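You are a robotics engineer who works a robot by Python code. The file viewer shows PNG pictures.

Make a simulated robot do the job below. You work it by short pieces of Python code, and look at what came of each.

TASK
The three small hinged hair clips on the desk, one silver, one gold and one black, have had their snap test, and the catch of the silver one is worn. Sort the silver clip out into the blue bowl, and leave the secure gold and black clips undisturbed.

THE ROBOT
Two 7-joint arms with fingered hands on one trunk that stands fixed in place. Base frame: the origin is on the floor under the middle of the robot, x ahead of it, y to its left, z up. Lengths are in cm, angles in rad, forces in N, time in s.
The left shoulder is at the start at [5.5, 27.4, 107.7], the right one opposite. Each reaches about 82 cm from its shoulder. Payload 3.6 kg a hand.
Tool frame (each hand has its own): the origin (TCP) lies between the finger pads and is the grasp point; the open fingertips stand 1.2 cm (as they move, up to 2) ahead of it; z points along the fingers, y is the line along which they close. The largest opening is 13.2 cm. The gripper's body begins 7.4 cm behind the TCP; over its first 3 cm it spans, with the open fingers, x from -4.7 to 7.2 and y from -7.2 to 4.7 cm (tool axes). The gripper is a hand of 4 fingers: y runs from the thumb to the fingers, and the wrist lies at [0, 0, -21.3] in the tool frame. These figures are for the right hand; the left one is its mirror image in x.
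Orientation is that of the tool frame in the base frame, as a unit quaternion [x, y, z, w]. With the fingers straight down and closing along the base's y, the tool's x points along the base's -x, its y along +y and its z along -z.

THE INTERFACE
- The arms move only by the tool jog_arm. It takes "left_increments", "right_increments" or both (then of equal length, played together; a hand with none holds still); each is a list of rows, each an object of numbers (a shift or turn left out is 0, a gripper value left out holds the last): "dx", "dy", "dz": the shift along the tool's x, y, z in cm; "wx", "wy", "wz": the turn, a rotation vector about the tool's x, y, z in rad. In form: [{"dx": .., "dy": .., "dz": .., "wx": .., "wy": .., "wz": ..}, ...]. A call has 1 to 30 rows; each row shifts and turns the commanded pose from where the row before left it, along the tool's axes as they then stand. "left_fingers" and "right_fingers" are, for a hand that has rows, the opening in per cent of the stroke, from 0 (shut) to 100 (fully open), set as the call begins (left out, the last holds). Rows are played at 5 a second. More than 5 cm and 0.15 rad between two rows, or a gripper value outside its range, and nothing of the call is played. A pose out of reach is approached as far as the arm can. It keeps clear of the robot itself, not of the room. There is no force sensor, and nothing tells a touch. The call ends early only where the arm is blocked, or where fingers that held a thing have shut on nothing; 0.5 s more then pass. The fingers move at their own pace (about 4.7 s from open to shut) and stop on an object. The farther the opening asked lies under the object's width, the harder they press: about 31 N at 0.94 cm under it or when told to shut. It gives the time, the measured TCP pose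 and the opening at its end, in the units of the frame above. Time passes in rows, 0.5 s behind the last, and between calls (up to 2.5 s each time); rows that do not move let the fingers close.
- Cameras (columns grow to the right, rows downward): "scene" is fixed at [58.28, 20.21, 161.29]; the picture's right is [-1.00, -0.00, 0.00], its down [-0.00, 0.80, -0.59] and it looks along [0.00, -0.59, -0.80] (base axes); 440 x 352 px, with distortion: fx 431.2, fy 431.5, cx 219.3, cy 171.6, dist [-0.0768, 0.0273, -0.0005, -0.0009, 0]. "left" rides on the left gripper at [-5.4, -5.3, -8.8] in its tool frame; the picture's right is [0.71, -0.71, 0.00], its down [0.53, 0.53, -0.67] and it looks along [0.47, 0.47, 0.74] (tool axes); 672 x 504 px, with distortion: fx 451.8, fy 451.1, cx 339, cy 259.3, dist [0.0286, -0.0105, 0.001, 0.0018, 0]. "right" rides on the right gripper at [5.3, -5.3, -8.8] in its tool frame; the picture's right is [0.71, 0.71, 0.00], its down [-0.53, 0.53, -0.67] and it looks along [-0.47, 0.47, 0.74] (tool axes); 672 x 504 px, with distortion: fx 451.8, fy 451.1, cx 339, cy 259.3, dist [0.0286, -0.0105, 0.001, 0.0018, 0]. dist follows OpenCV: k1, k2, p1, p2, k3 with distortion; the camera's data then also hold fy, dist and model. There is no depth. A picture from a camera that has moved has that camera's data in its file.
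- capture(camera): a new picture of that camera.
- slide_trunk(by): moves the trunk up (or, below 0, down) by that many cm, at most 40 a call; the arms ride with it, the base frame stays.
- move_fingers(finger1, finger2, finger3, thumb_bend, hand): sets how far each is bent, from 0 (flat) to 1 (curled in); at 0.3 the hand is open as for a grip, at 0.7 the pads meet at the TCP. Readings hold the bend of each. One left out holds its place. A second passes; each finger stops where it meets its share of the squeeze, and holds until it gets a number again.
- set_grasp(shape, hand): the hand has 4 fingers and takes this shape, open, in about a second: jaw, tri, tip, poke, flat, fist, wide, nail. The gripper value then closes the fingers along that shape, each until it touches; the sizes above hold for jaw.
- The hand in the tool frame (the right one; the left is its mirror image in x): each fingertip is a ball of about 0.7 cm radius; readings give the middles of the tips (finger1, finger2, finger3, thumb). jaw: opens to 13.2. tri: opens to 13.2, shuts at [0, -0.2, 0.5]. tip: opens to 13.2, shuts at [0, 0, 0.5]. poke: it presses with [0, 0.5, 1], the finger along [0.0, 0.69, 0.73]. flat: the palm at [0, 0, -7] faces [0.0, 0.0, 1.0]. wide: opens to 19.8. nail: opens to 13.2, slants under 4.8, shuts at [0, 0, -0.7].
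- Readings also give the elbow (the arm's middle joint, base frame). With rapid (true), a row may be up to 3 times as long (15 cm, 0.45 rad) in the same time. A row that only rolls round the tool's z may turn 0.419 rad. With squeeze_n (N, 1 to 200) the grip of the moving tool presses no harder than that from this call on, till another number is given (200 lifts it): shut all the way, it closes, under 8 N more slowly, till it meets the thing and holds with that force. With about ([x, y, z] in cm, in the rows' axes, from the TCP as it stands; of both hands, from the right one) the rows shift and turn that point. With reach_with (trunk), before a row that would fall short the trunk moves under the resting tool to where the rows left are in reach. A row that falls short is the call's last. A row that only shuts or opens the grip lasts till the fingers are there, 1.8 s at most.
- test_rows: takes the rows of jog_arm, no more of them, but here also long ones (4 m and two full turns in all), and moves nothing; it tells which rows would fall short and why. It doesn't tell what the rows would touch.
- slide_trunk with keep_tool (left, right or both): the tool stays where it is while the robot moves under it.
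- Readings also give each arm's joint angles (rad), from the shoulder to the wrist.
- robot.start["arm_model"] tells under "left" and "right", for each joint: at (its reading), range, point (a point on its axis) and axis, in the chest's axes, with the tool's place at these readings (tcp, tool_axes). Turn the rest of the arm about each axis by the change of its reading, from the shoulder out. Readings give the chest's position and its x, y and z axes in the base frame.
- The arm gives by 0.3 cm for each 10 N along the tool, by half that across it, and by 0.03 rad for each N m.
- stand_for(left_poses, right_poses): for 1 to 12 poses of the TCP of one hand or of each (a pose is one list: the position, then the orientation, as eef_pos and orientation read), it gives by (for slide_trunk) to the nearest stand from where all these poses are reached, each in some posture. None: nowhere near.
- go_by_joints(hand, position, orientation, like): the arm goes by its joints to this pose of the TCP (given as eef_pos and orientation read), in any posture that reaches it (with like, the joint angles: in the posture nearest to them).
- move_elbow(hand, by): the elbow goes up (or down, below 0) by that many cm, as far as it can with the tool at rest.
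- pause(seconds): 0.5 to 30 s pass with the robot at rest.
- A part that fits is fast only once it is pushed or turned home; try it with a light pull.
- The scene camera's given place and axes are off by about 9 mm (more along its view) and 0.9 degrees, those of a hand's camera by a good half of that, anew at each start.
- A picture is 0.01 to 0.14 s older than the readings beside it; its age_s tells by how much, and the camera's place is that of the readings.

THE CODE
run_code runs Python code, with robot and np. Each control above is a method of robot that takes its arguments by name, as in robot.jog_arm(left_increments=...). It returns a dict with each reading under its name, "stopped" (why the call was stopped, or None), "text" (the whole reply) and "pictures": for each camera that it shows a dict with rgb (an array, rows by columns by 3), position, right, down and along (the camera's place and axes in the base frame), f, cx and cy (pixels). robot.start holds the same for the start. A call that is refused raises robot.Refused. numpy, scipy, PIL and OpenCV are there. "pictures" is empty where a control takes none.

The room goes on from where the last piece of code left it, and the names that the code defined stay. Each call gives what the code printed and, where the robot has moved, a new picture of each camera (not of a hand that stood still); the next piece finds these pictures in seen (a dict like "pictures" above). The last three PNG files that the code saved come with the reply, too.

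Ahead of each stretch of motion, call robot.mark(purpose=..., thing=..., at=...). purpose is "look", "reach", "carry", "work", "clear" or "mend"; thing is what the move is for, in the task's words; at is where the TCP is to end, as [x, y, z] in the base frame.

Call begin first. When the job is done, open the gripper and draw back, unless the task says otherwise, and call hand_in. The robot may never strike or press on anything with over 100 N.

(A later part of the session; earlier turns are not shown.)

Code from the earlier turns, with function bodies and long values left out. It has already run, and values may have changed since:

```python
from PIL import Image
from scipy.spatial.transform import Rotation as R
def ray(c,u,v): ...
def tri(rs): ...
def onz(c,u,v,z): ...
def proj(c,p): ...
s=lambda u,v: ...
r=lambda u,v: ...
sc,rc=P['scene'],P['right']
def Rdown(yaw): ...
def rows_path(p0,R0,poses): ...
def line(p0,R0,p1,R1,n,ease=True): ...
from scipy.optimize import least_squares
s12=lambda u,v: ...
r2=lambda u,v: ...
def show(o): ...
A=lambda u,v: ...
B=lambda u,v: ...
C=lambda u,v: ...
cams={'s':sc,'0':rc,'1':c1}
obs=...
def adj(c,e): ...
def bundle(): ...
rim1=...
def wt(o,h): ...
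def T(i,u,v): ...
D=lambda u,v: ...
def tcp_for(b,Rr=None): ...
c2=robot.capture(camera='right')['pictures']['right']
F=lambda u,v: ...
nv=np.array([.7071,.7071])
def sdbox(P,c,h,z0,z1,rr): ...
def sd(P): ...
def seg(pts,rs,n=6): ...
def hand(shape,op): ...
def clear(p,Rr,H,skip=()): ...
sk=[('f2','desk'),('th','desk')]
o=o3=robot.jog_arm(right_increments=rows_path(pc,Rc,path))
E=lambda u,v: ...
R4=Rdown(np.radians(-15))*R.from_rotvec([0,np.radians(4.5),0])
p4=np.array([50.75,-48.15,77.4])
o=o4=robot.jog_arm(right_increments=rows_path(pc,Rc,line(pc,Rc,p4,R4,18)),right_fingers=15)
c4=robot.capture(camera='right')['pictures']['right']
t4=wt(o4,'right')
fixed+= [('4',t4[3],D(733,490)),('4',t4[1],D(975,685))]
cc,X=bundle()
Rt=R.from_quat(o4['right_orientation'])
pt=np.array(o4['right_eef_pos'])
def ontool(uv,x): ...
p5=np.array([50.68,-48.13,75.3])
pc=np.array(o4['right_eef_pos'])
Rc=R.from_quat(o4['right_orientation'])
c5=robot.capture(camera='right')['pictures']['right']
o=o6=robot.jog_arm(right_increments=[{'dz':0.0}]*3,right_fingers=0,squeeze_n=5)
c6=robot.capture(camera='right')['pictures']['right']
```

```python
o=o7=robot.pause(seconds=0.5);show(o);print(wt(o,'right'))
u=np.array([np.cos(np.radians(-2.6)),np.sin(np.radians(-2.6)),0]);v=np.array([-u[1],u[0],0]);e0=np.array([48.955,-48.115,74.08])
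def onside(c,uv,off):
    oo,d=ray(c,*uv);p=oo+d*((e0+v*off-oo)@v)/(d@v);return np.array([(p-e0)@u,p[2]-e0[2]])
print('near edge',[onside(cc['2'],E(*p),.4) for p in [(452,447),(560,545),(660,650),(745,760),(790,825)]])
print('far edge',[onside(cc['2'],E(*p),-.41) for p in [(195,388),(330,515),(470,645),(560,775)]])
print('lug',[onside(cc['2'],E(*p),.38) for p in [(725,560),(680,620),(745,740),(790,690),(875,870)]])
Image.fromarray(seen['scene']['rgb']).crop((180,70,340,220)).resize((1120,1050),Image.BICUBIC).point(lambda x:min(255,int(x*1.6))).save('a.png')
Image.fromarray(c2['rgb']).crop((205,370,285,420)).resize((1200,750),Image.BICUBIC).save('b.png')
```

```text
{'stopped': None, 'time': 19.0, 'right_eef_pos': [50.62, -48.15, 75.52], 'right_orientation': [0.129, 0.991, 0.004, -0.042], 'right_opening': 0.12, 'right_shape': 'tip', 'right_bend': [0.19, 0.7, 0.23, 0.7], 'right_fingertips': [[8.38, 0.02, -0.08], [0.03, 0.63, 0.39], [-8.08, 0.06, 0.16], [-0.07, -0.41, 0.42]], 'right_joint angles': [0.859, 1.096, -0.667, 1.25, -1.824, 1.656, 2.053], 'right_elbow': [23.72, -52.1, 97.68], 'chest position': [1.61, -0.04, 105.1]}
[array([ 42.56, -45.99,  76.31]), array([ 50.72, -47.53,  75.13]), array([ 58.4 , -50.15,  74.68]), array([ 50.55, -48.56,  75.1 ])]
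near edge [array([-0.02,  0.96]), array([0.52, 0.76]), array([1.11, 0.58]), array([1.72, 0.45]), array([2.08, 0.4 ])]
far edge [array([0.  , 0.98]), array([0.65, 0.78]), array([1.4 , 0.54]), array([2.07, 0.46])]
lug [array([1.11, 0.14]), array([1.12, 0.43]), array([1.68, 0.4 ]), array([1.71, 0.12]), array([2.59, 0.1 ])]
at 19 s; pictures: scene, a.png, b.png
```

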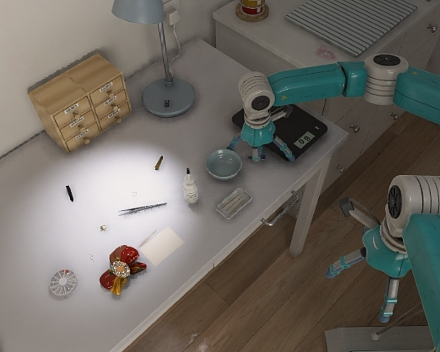

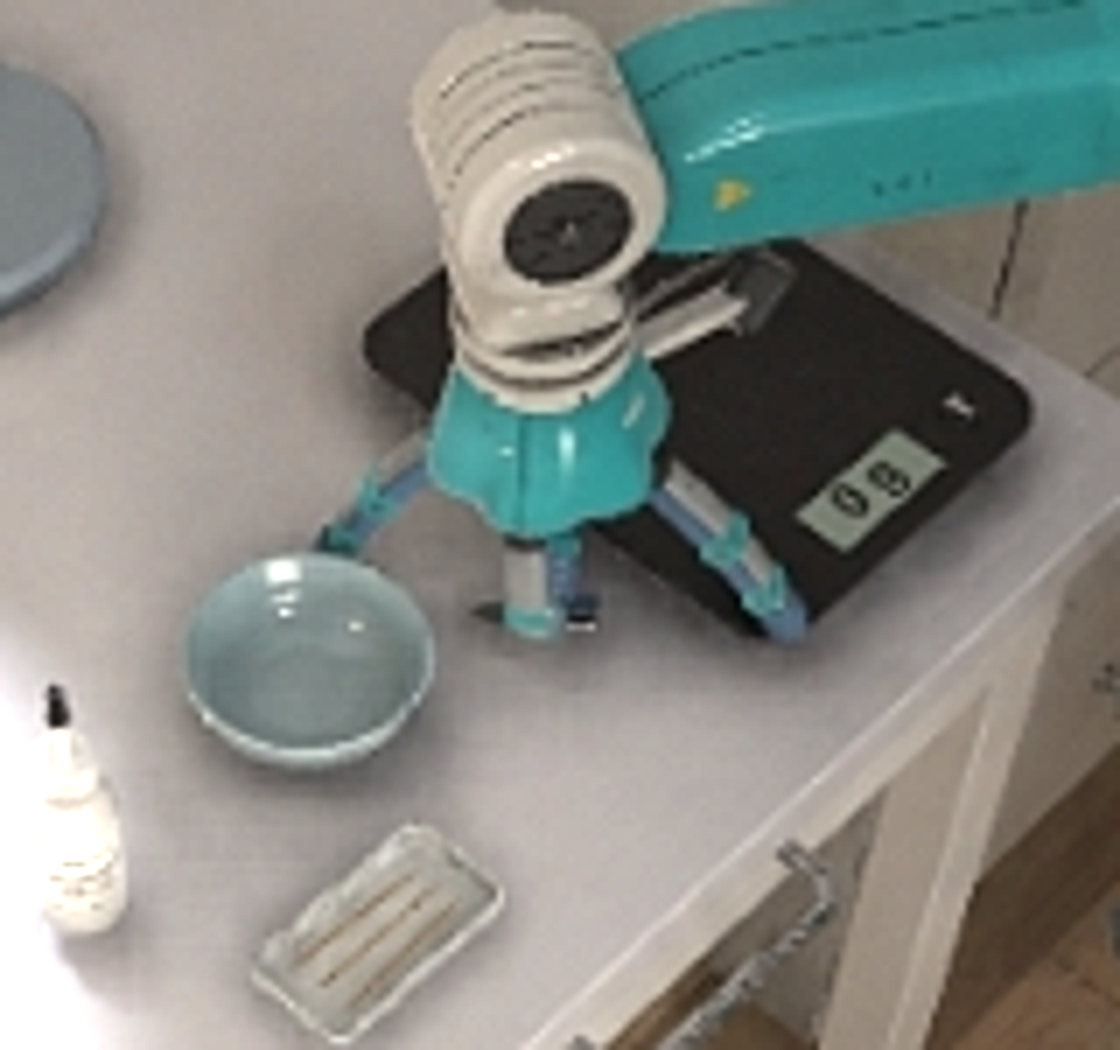

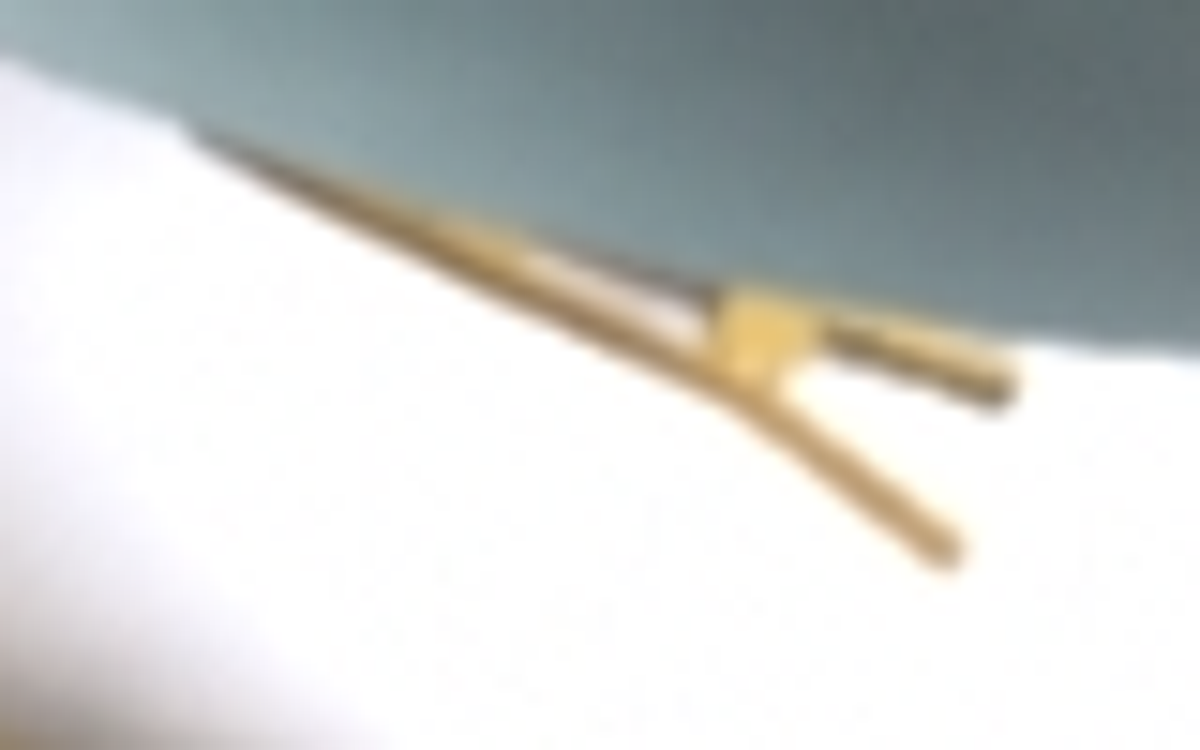

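```python
p8=np.array([49.52,-47.98,75.2])
robot.mark(purpose="mend",thing="silver hair clip",at=p8.tolist())
print(clear(p8,R4,hand('tip',1.7),sk)[:4])
o=robot.jog_arm(right_increments=[{'dz':0.0}],right_fingers=13,squeeze_n=30)
show(o)
if o['right_bend'][0]<0.1 and o['right_bend'][2]<0.1 and o['right_opening']>1.4:
    pc=np.array(o['right_eef_pos']);Rc=R.from_quat(o['right_orientation'])
    o=o8=robot.jog_arm(right_increments=rows_path(pc,Rc,line(pc,Rc,p8,Rc,4)))
    show(o);print(wt(o,'right'))
c8=robot.capture(camera='right')['pictures']['right']
Image.fromarray(c8['rgb']).crop((200,100,500,350)).resize((1200,1000),Image.BICUBIC).save('a.png')
```

```text
[(-0.32, 'th', 'scale'), (0.42, 'f3', 'desk'), (0.88, 'f3', 'bowl'), (1.03, 'f1', 'scale')]
{'stopped': None, 'time': 20.3, 'right_eef_pos': [50.65, -48.14, 75.4], 'right_orientation': [0.129, 0.991, 0.002, -0.039], 'right_opening': 1.92, 'right_shape': 'tip', 'right_bend': [0.1, 0.65, 0.09, 0.64], 'right_fingertips': [[9.1, 0.02, -0.5], [-0.06, 1.55, 0.51], [-9.18, -0.02, -0.56], [0.07, -1.62, 0.51]], 'right_joint angles': [0.855, 1.096, -0.667, 1.253, -1.827, 1.649, 2.053], 'right_elbow': [23.75, -51.97, 97.19], "right joints allow a turn about the tool's z of": [1.047, -5.061], 'chest position': [1.64, -0.06, 105.1]}
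at 20 s; pictures: scene, right, a.png
```

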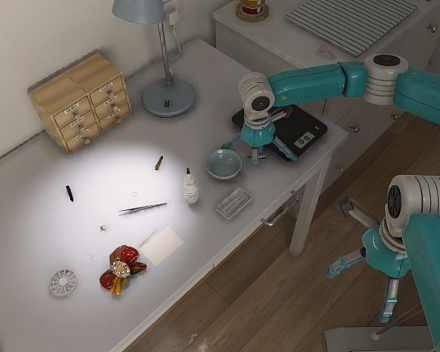

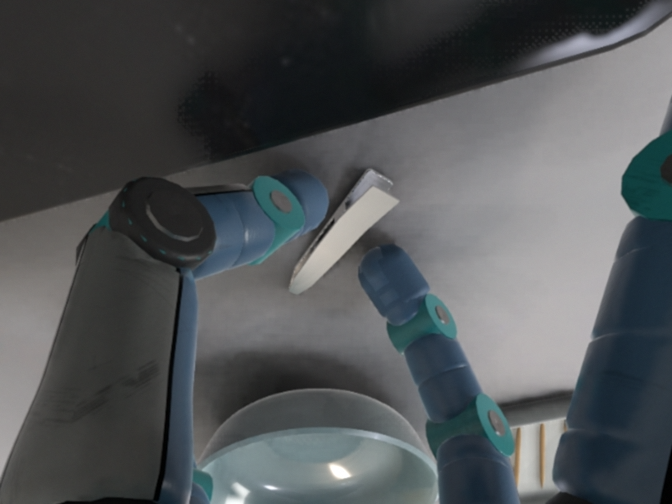

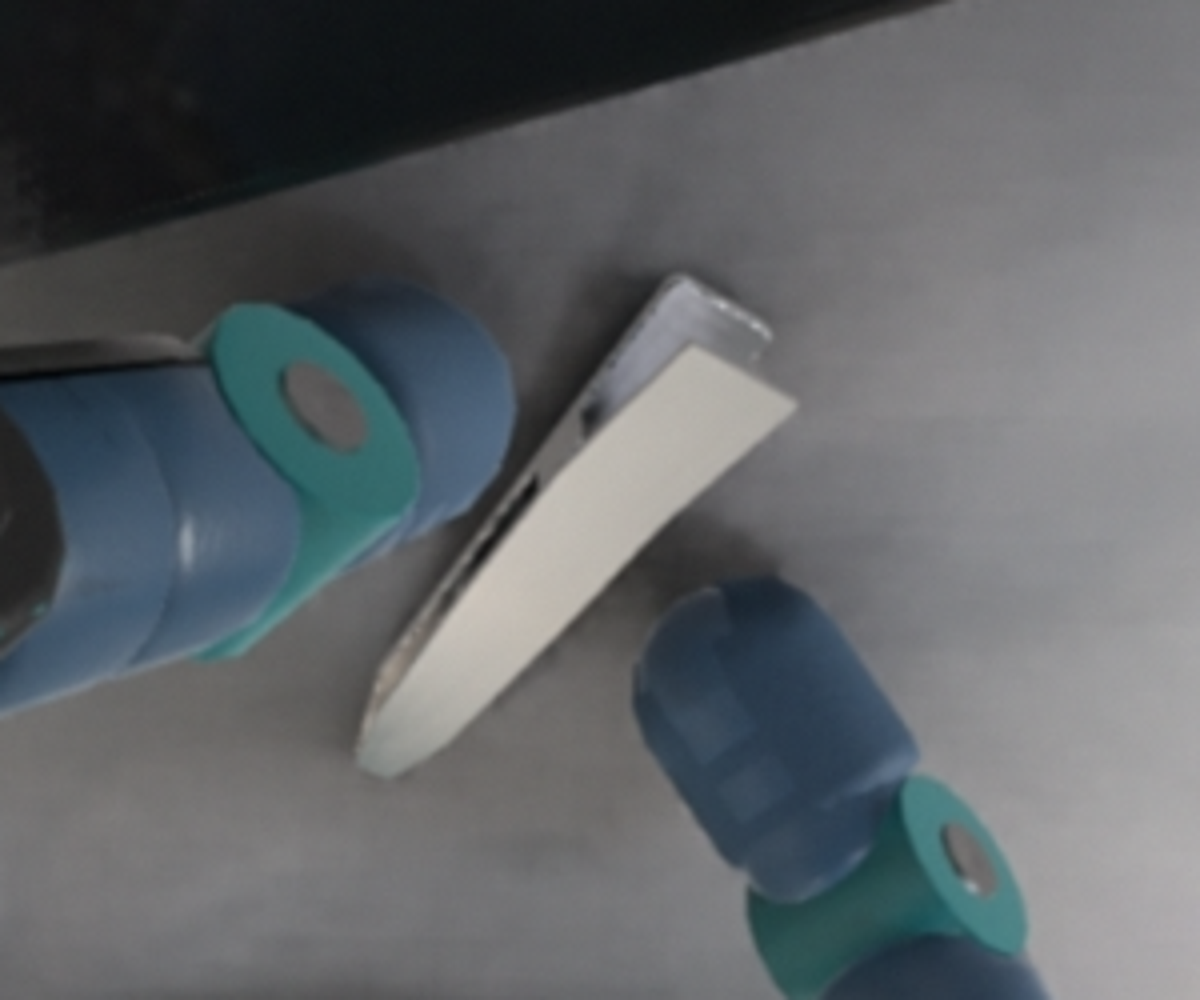

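```python
p8=np.array([49.53,-47.72,75.2])
robot.mark(purpose="mend",thing="silver hair clip",at=p8.tolist())
pc=np.array(o['right_eef_pos']);Rc=R.from_quat(o['right_orientation'])
way=[(pc+(p8-pc)*np.array([a,a,b]),Rc) for a,b in [(.3,0),(.7,0),(.95,.3),(1,1)]]
o=o8=robot.jog_arm(right_increments=rows_path(pc,Rc,way))
show(o);print(wt(o,'right'))
c8=robot.capture(camera='right')['pictures']['right']
Image.fromarray(c8['rgb']).crop((200,100,500,350)).resize((1200,1000),Image.BICUBIC).save('a.png')
```

```text
{'stopped': None, 'time': 21.4, 'right_eef_pos': [49.6, -47.64, 75.3], 'right_orientation': [0.129, 0.991, 0.002, -0.039], 'right_opening': 1.87, 'right_shape': 'tip', 'right_bend': [0.09, 0.65, 0.11, 0.64], 'right_fingertips': [[9.16, -0.06, -0.61], [-0.06, 1.55, 0.51], [-9.08, 0.0, -0.37], [-0.01, -1.49, 0.48]], 'right_joint angles': [0.817, 1.122, -0.656, 1.325, -1.815, 1.644, 2.093], 'right_elbow': [22.63, -52.75, 97.32], "right joints allow a turn about the tool's z of": [0.873, -5.061], 'chest position': [1.62, -0.05, 105.1]}
[array([ 40.8 , -45.37,  76.62]), array([ 50.02, -46.15,  74.78]), array([ 58.38, -49.96,  74.96]), array([ 49.19, -49.08,  74.83])]
at 21 s; pictures: scene, right, a.png
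```

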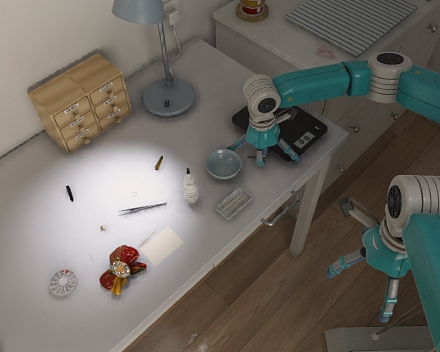

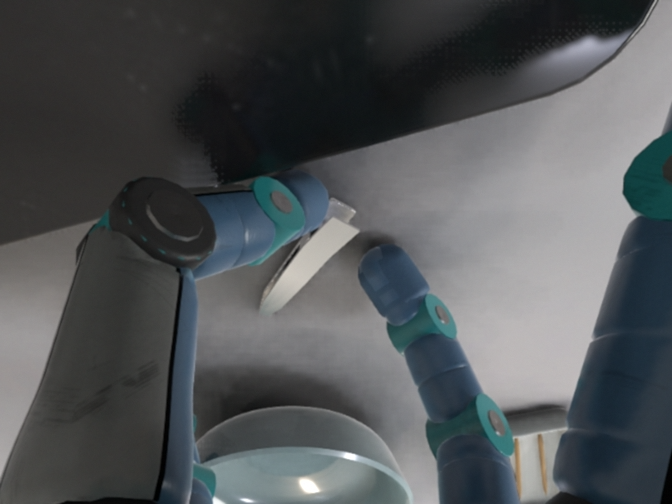

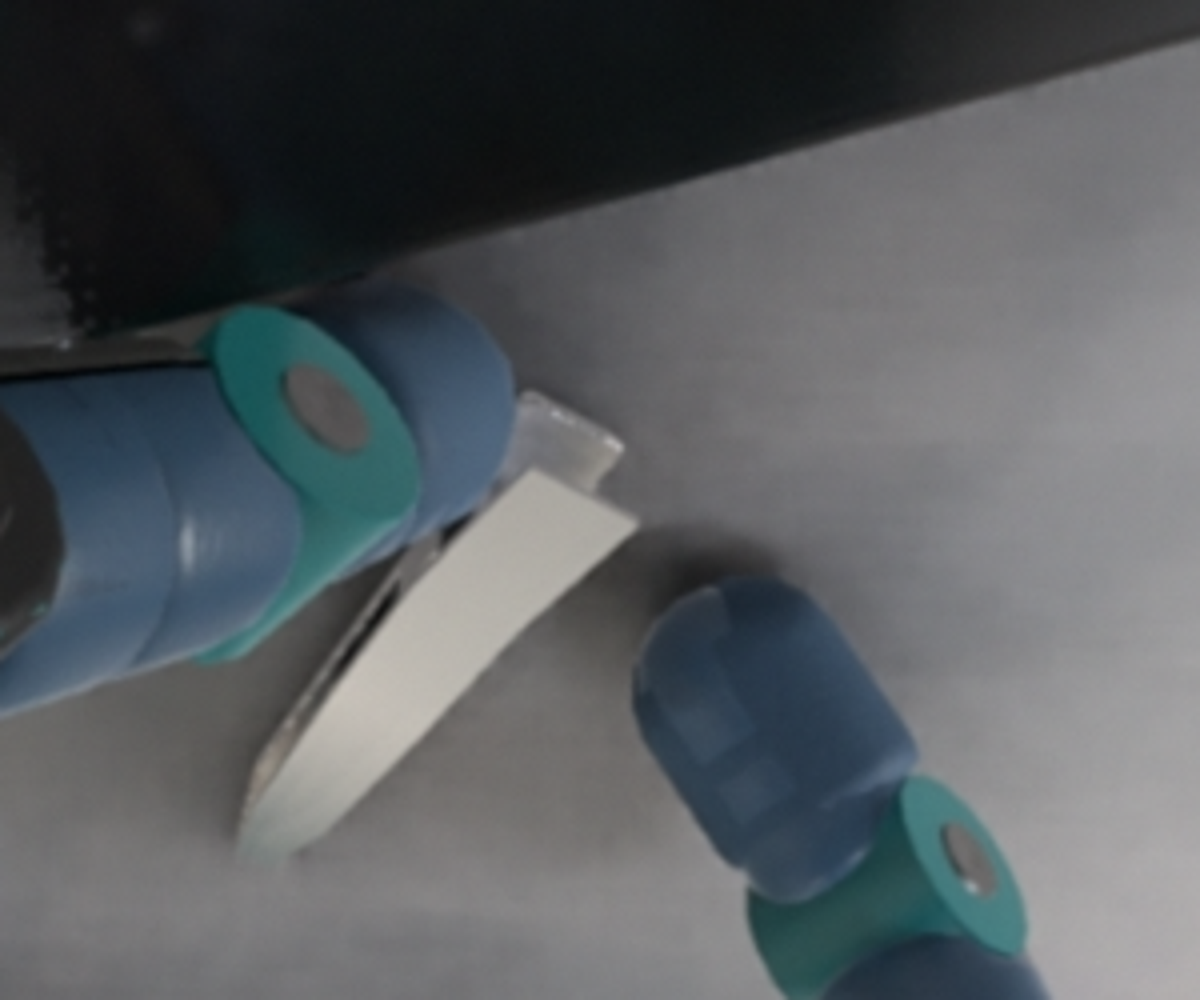

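```python
o=o9=robot.jog_arm(right_increments=[{'dz':0.03},{'dz':0.02},{'dz':0.0}],right_fingers=3.5,squeeze_n=8)
show(o);print(wt(o,'right'))
c9=robot.capture(camera='right')['pictures']['right']
Image.fromarray(c9['rgb']).crop((200,100,500,350)).resize((1200,1000),Image.BICUBIC).save('a.png')
```

```text
{'stopped': None, 'time': 22.9, 'right_eef_pos': [49.61, -47.62, 75.25], 'right_orientation': [0.129, 0.991, 0.002, -0.038], 'right_opening': 0.81, 'right_shape': 'tip', 'right_bend': [0.18, 0.7, 0.17, 0.68], 'right_fingertips': [[8.41, -0.03, -0.05], [0.04, 0.86, 0.39], [-8.43, -0.01, 0.06], [0.0, -0.87, 0.42]], 'right_joint angles': [0.817, 1.121, -0.656, 1.326, -1.817, 1.642, 2.094], 'right_elbow': [22.64, -52.8, 97.3], "right joints allow a turn about the tool's z of": [0.873, -5.061], 'chest position': [1.62, -0.04, 105.1]}
[array([ 41.5 , -45.5 ,  75.94]), array([ 49.76, -46.77,  74.86]), array([ 57.73, -49.78,  74.55]), array([ 49.36, -48.46,  74.84])]
at 23 s; pictures: scene, right, a.png
```

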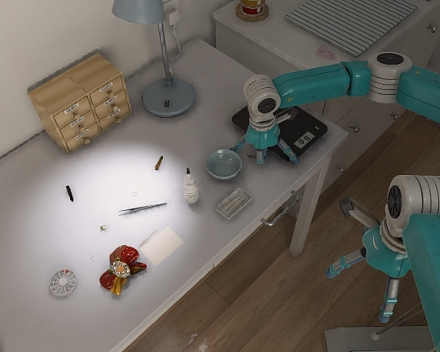

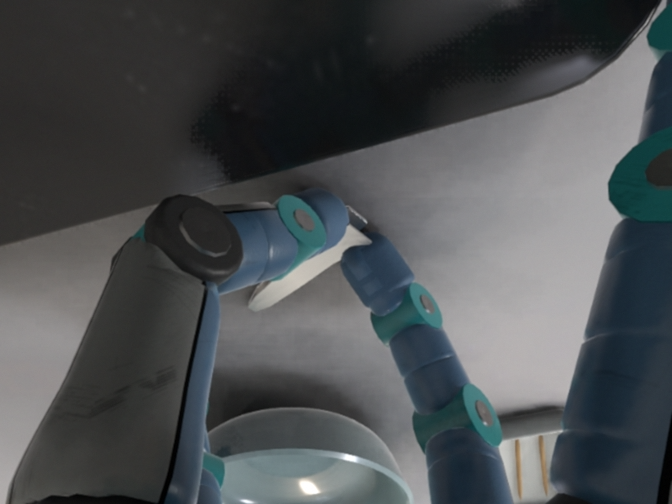

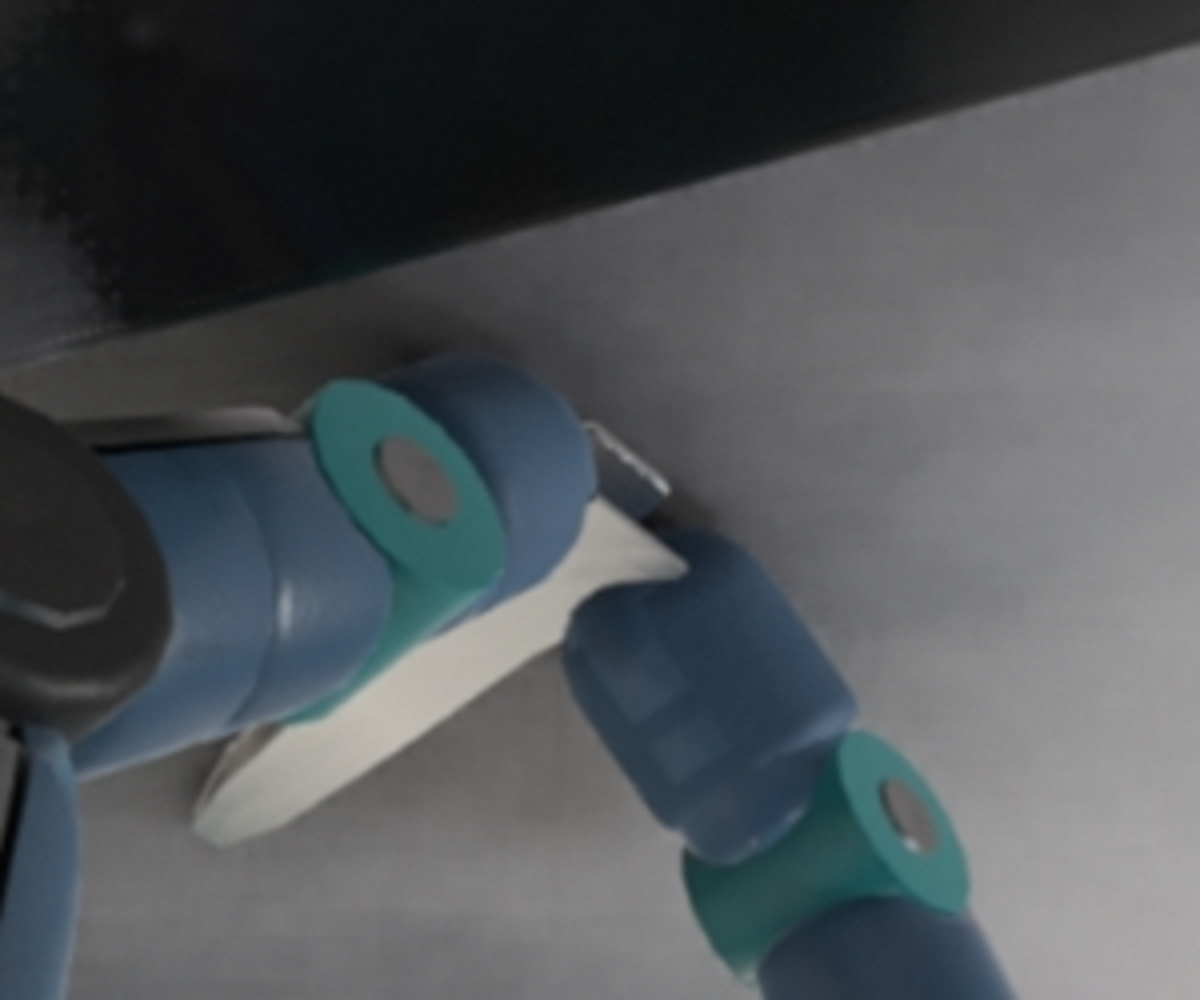

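```python
pc=np.array(o['right_eef_pos']);Rc=R.from_quat(o['right_orientation'])
robot.mark(purpose="carry",thing="silver hair clip",at=(pc+[0,0,5.2]).tolist())
o=o10=robot.jog_arm(right_increments=rows_path(pc,Rc,[(pc+[0,0,z],Rc) for z in (.4,1.2,2,2.8,3.6,4.4,5.2)]))
show(o);print(wt(o,'right'))
c10=robot.capture(camera='right')['pictures']['right']
Image.fromarray(c10['rgb']).crop((200,100,500,350)).resize((1200,1000),Image.BICUBIC).save('a.png')
```

```text
{'stopped': None, 'time': 24.7, 'right_eef_pos': [49.58, -47.7, 80.23], 'right_orientation': [0.129, 0.991, 0.002, -0.039], 'right_opening': 0.81, 'right_shape': 'tip', 'right_bend': [0.18, 0.7, 0.2, 0.68], 'right_fingertips': [[8.44, 0.05, 0.12], [0.04, 0.86, 0.39], [-8.14, 0.01, 0.23], [0.0, -0.87, 0.42]], 'right_joint angles': [0.876, 1.173, -0.628, 1.37, -1.766, 1.737, 2.119], 'right_elbow': [22.89, -53.34, 99.46], "right joints allow a turn about the tool's z of": [0.873, -5.061], 'chest position': [1.64, -0.05, 105.1]}
[array([ 41.45, -45.49,  80.77]), array([ 49.73, -46.85,  79.84]), array([ 57.41, -49.77,  79.37]), array([ 49.33, -48.54,  79.82])]
at 25 s; pictures: scene, right, a.png
```

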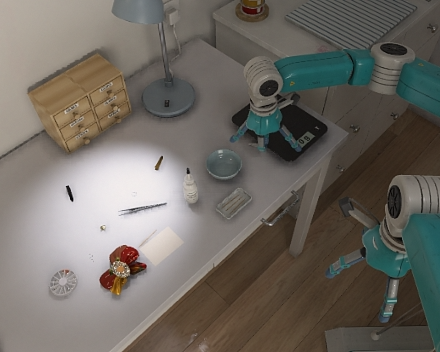

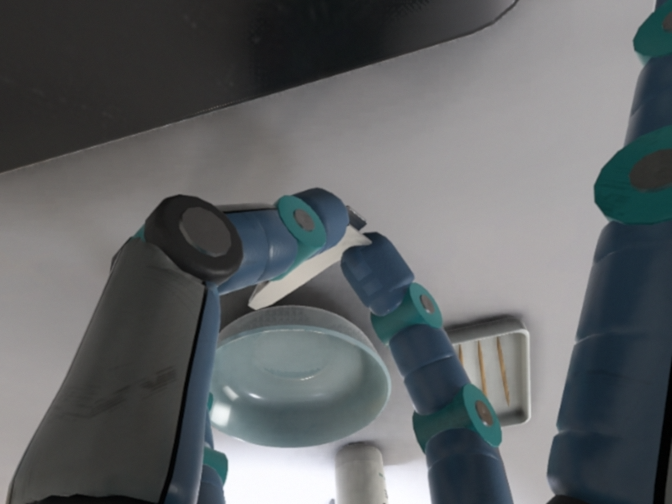

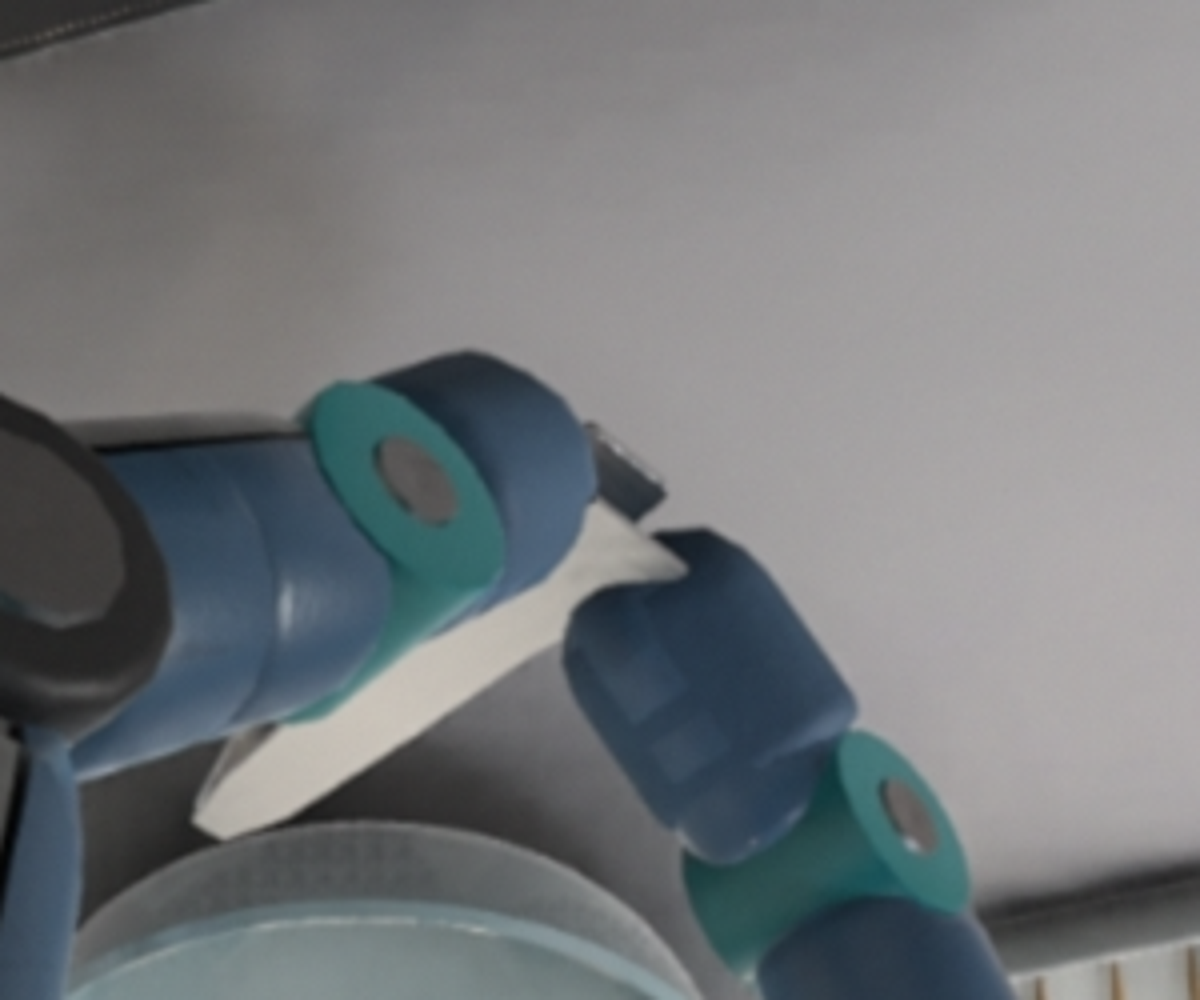

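```python
rim3=[D(*p) for p in [(483,900),(530,810),(640,748),(760,737),(870,760),(998,900),(930,1005),(745,1056),(560,1005)]]
rim4=[D(*p) for p in [(502,1095),(570,995),(700,937),(820,922),(960,950),(1000,1192),(790,1240),(570,1187)]]
def fitc(sets,a0,fix=None):
    def f(a):
        c=a[:2] if fix is None else fix
        return np.concatenate([[np.linalg.norm(onz(cam,*p,a[2])[:2]-c)-a[3] for p in pts] for cam,pts in sets])
    q=least_squares(f,a0);return q.x,np.abs(q.fun).max()
b,e=fitc([(cc['1'],rim1),(cc['3'],rim3),(cc['4'],rim4)],[59.6,-44.1,77.1,4.4]);print(b,e)
print(fitc([(cc['1'],[B(283,575),B(320,622),B(430,650),B(525,590)]),(cc['3'],[D(648,830),D(690,872),D(760,886),D(842,820)]),(cc['4'],[D(692,995),D(730,1030),D(800,1042),D(898,980)])],[59.6,-44.1,74.5,2],fix=b[:2]))
p11=np.array([58.2,-43.7,76.1])
H=hand('tip',1.8)
for nm,sg in(('f1',1),('f3',-1)): H[nm]=np.array(seg([[7.7*sg,0,.4],[7.2*sg,0,-1.5],[6.1*sg,0,-4],[3.3*sg,0,-8.3]],[.75,.85,.9,1.1]))
print(clear(p11,R4,H)[:5])
```

```text
[ 59.66 -44.16  77.03   4.43] 0.14523339769014587
(array([  59.6 , -990.22,   74.77,    1.86]), np.float64(0.12085181358003494))
[(0.07, 'f2', 'bowl'), (0.09, 'th', 'bowl'), (0.23, 'f3', 'desk'), (0.35, 'f3', 'bowl'), (0.78, 'f2', 'desk')]
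at 25 s; pictures: none, as the robot has not moved
```

```python
pc=np.array(o['right_eef_pos']);Rc=R.from_quat(o['right_orientation'])
p11=np.array([58.3,-43.75,76.15])
robot.mark(purpose="carry",thing="silver hair clip",at=p11.tolist())
way=[(np.r_[pc[:2]+(p11-pc)[:2]*a,z],Rc) for a,z in [(.06,80.4),(.17,80.5),(.31,80.5),(.46,80.5),(.61,80.4),(.75,80.2),(.87,79.8),(.95,79.2),(1,78.4),(1,77.6),(1,76.9),(1,76.4),(1,76.15)]]
print([clear(p,Rr,H)[0][0] for p,Rr in way])
o=o11=robot.jog_arm(right_increments=rows_path(pc,Rc,way))
show(o);print(wt(o,'right'))
```

```text
[1.7, 1.49, 1.38, 1.4, 1.29, 1.12, 1.01, 0.98, 1.06, 0.87, 0.47, 0.26, 0.15]
{'stopped': None, 'time': 27.6, 'right_eef_pos': [58.34, -43.71, 76.24], 'right_orientation': [0.128, 0.991, 0.004, -0.038], 'right_opening': 0.81, 'right_shape': 'tip', 'right_bend': [0.18, 0.7, 0.2, 0.68], 'right_fingertips': [[8.44, 0.05, 0.12], [0.04, 0.86, 0.39], [-8.14, 0.01, 0.23], [0.0, -0.87, 0.42]], 'right_joint angles': [1.122, 0.85, -0.771, 0.833, -1.906, 1.644, 1.946], 'right_elbow': [31.05, -44.74, 98.64], "right joints allow a turn about the tool's z of": [1.047, -4.887], 'chest position': [1.66, -0.05, 105.1]}
[array([ 50.2 , -41.52,  76.76]), array([ 58.49, -42.86,  75.85]), array([ 66.18, -45.76,  75.39]), array([ 58.09, -44.54,  75.82])]
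at 28 s; pictures: scene, right
```

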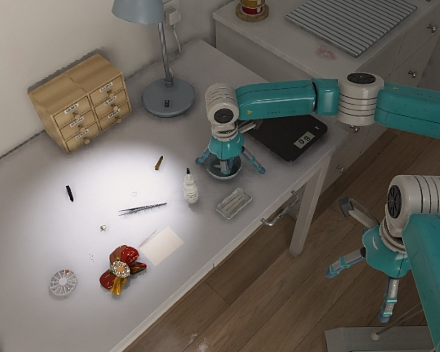

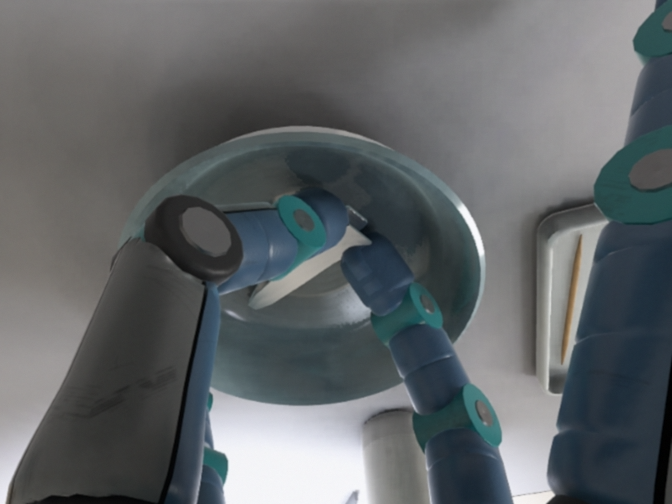

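```python
pe=np.array([46.0,-43.5,91.0])
robot.mark(purpose="clear",thing="silver hair clip",at=pe.tolist())
o=robot.jog_arm(right_increments=[{'dz':0.0}],right_fingers=14,squeeze_n=200);show(o)
pc=np.array(o['right_eef_pos']);Rc=R.from_quat(o['right_orientation'])
o=robot.jog_arm(right_increments=rows_path(pc,Rc,[(pc+[0,0,z],Rc) for z in (.6,1.7,3.2,5)]));show(o)
c12=robot.capture(camera='right')['pictures']['right']
Image.fromarray(c12['rgb']).save('a.png')
```

```text
{'stopped': None, 'time': 28.8, 'right_eef_pos': [58.33, -43.7, 76.23], 'right_orientation': [0.128, 0.991, 0.004, -0.037], 'right_opening': 1.85, 'right_shape': 'tip', 'right_bend': [0.09, 0.66, 0.08, 0.65], 'right_fingertips': [[9.31, -0.03, -0.6], [0.0, 1.4, 0.37], [-9.3, -0.01, -0.71], [-0.04, -1.53, 0.55]], 'right_joint angles': [1.122, 0.85, -0.771, 0.833, -1.906, 1.644, 1.948], 'right_elbow': [31.05, -44.74, 98.64], "right joints allow a turn about the tool's z of": [1.047, -4.887], 'chest position': [1.65, -0.06, 105.1]}
{'stopped': None, 'time': 30.1, 'right_eef_pos': [58.38, -43.74, 81.16], 'right_orientation': [0.128, 0.991, 0.004, -0.038], 'right_opening': 1.83, 'right_shape': 'tip', 'right_bend': [0.05, 0.65, 0.08, 0.65], 'right_fingertips': [[9.61, -0.04, -1.02], [0.07, 1.6, 0.48], [-9.23, -0.03, -0.55], [0.07, -1.61, 0.53]], 'right_joint angles': [1.18, 0.897, -0.759, 0.887, -1.88, 1.735, 1.976], 'right_elbow': [31.09, -45.4, 100.78], "right joints allow a turn about the tool's z of": [1.047, -4.887], 'chest position': [1.66, -0.07, 105.1]}
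at 30 s; pictures: scene, right, a.png
```

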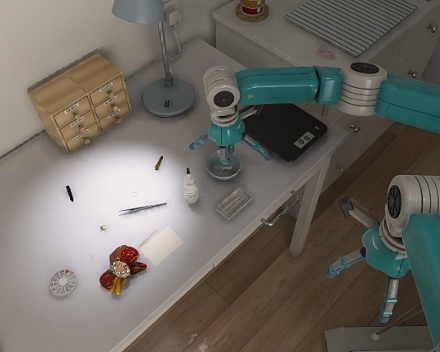

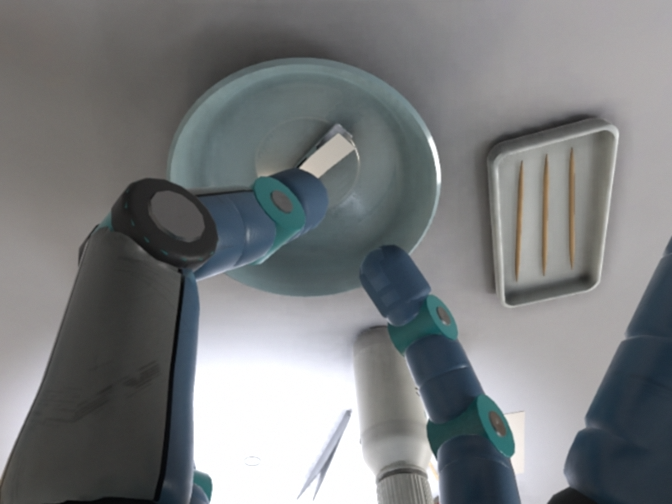

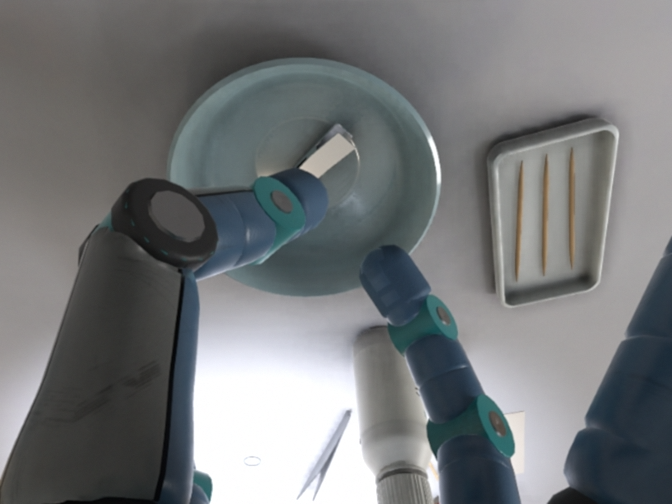

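```python
pe=np.array([42.0,-43.5,94.0])
robot.mark(purpose="clear",thing="silver hair clip",at=pe.tolist())
pc=np.array(o['right_eef_pos']);Rc=R.from_quat(o['right_orientation'])
o=robot.jog_arm(right_increments=rows_path(pc,Rc,line(pc,Rc,pe,Rc,16)),right_fingers=100);show(o)
se=robot.capture(camera='scene')['pictures']['scene']
a=[np.array(Image.fromarray(c['rgb']).crop((30,70,340,310)).resize((930,720),Image.BICUBIC)) for c in (sc,se)]
Image.fromarray(np.hstack(a)).save('a.png')
```

```text
{'stopped': None, 'time': 33.8, 'right_eef_pos': [41.98, -43.56, 94.18], 'right_orientation': [0.128, 0.991, 0.004, -0.037], 'right_opening': 13.2, 'right_shape': 'tip', 'right_bend': [0.05, 0.3, 0.08, 0.3], 'right_fingertips': [[9.61, -0.04, -1.02], [0.01, 7.35, 0.49], [-9.23, -0.03, -0.55], [0.07, -7.23, 0.69]], 'right_joint angles': [1.065, 1.506, -0.693, 1.78, -1.381, 1.829, 2.402], 'right_elbow': [18.06, -56.45, 109.49], "right joints allow a turn about the tool's z of": [0.524, -5.411], 'chest position': [1.65, -0.06, 105.05]}
at 34 s; pictures: scene, right, a.png
```

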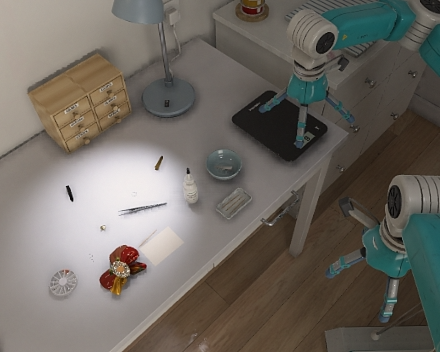

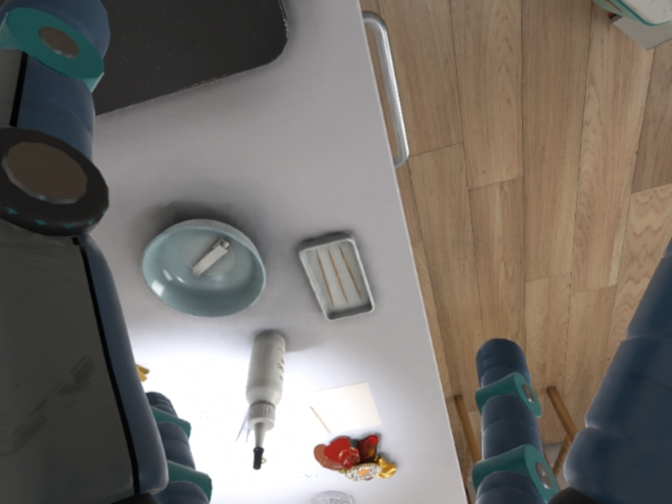

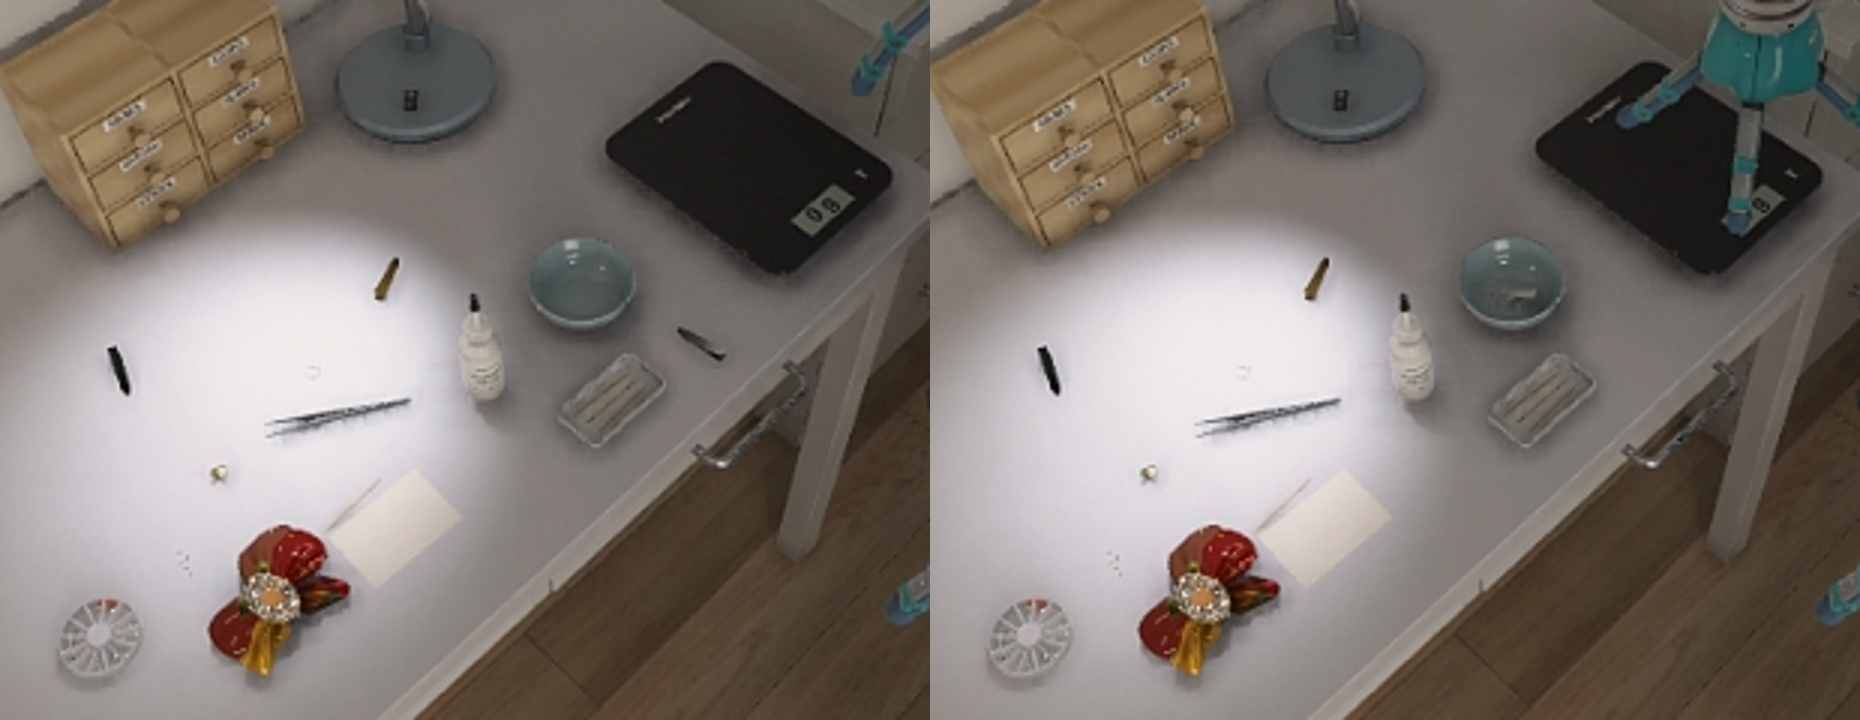

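Request:
hand_in()

```text
Handed in.
```

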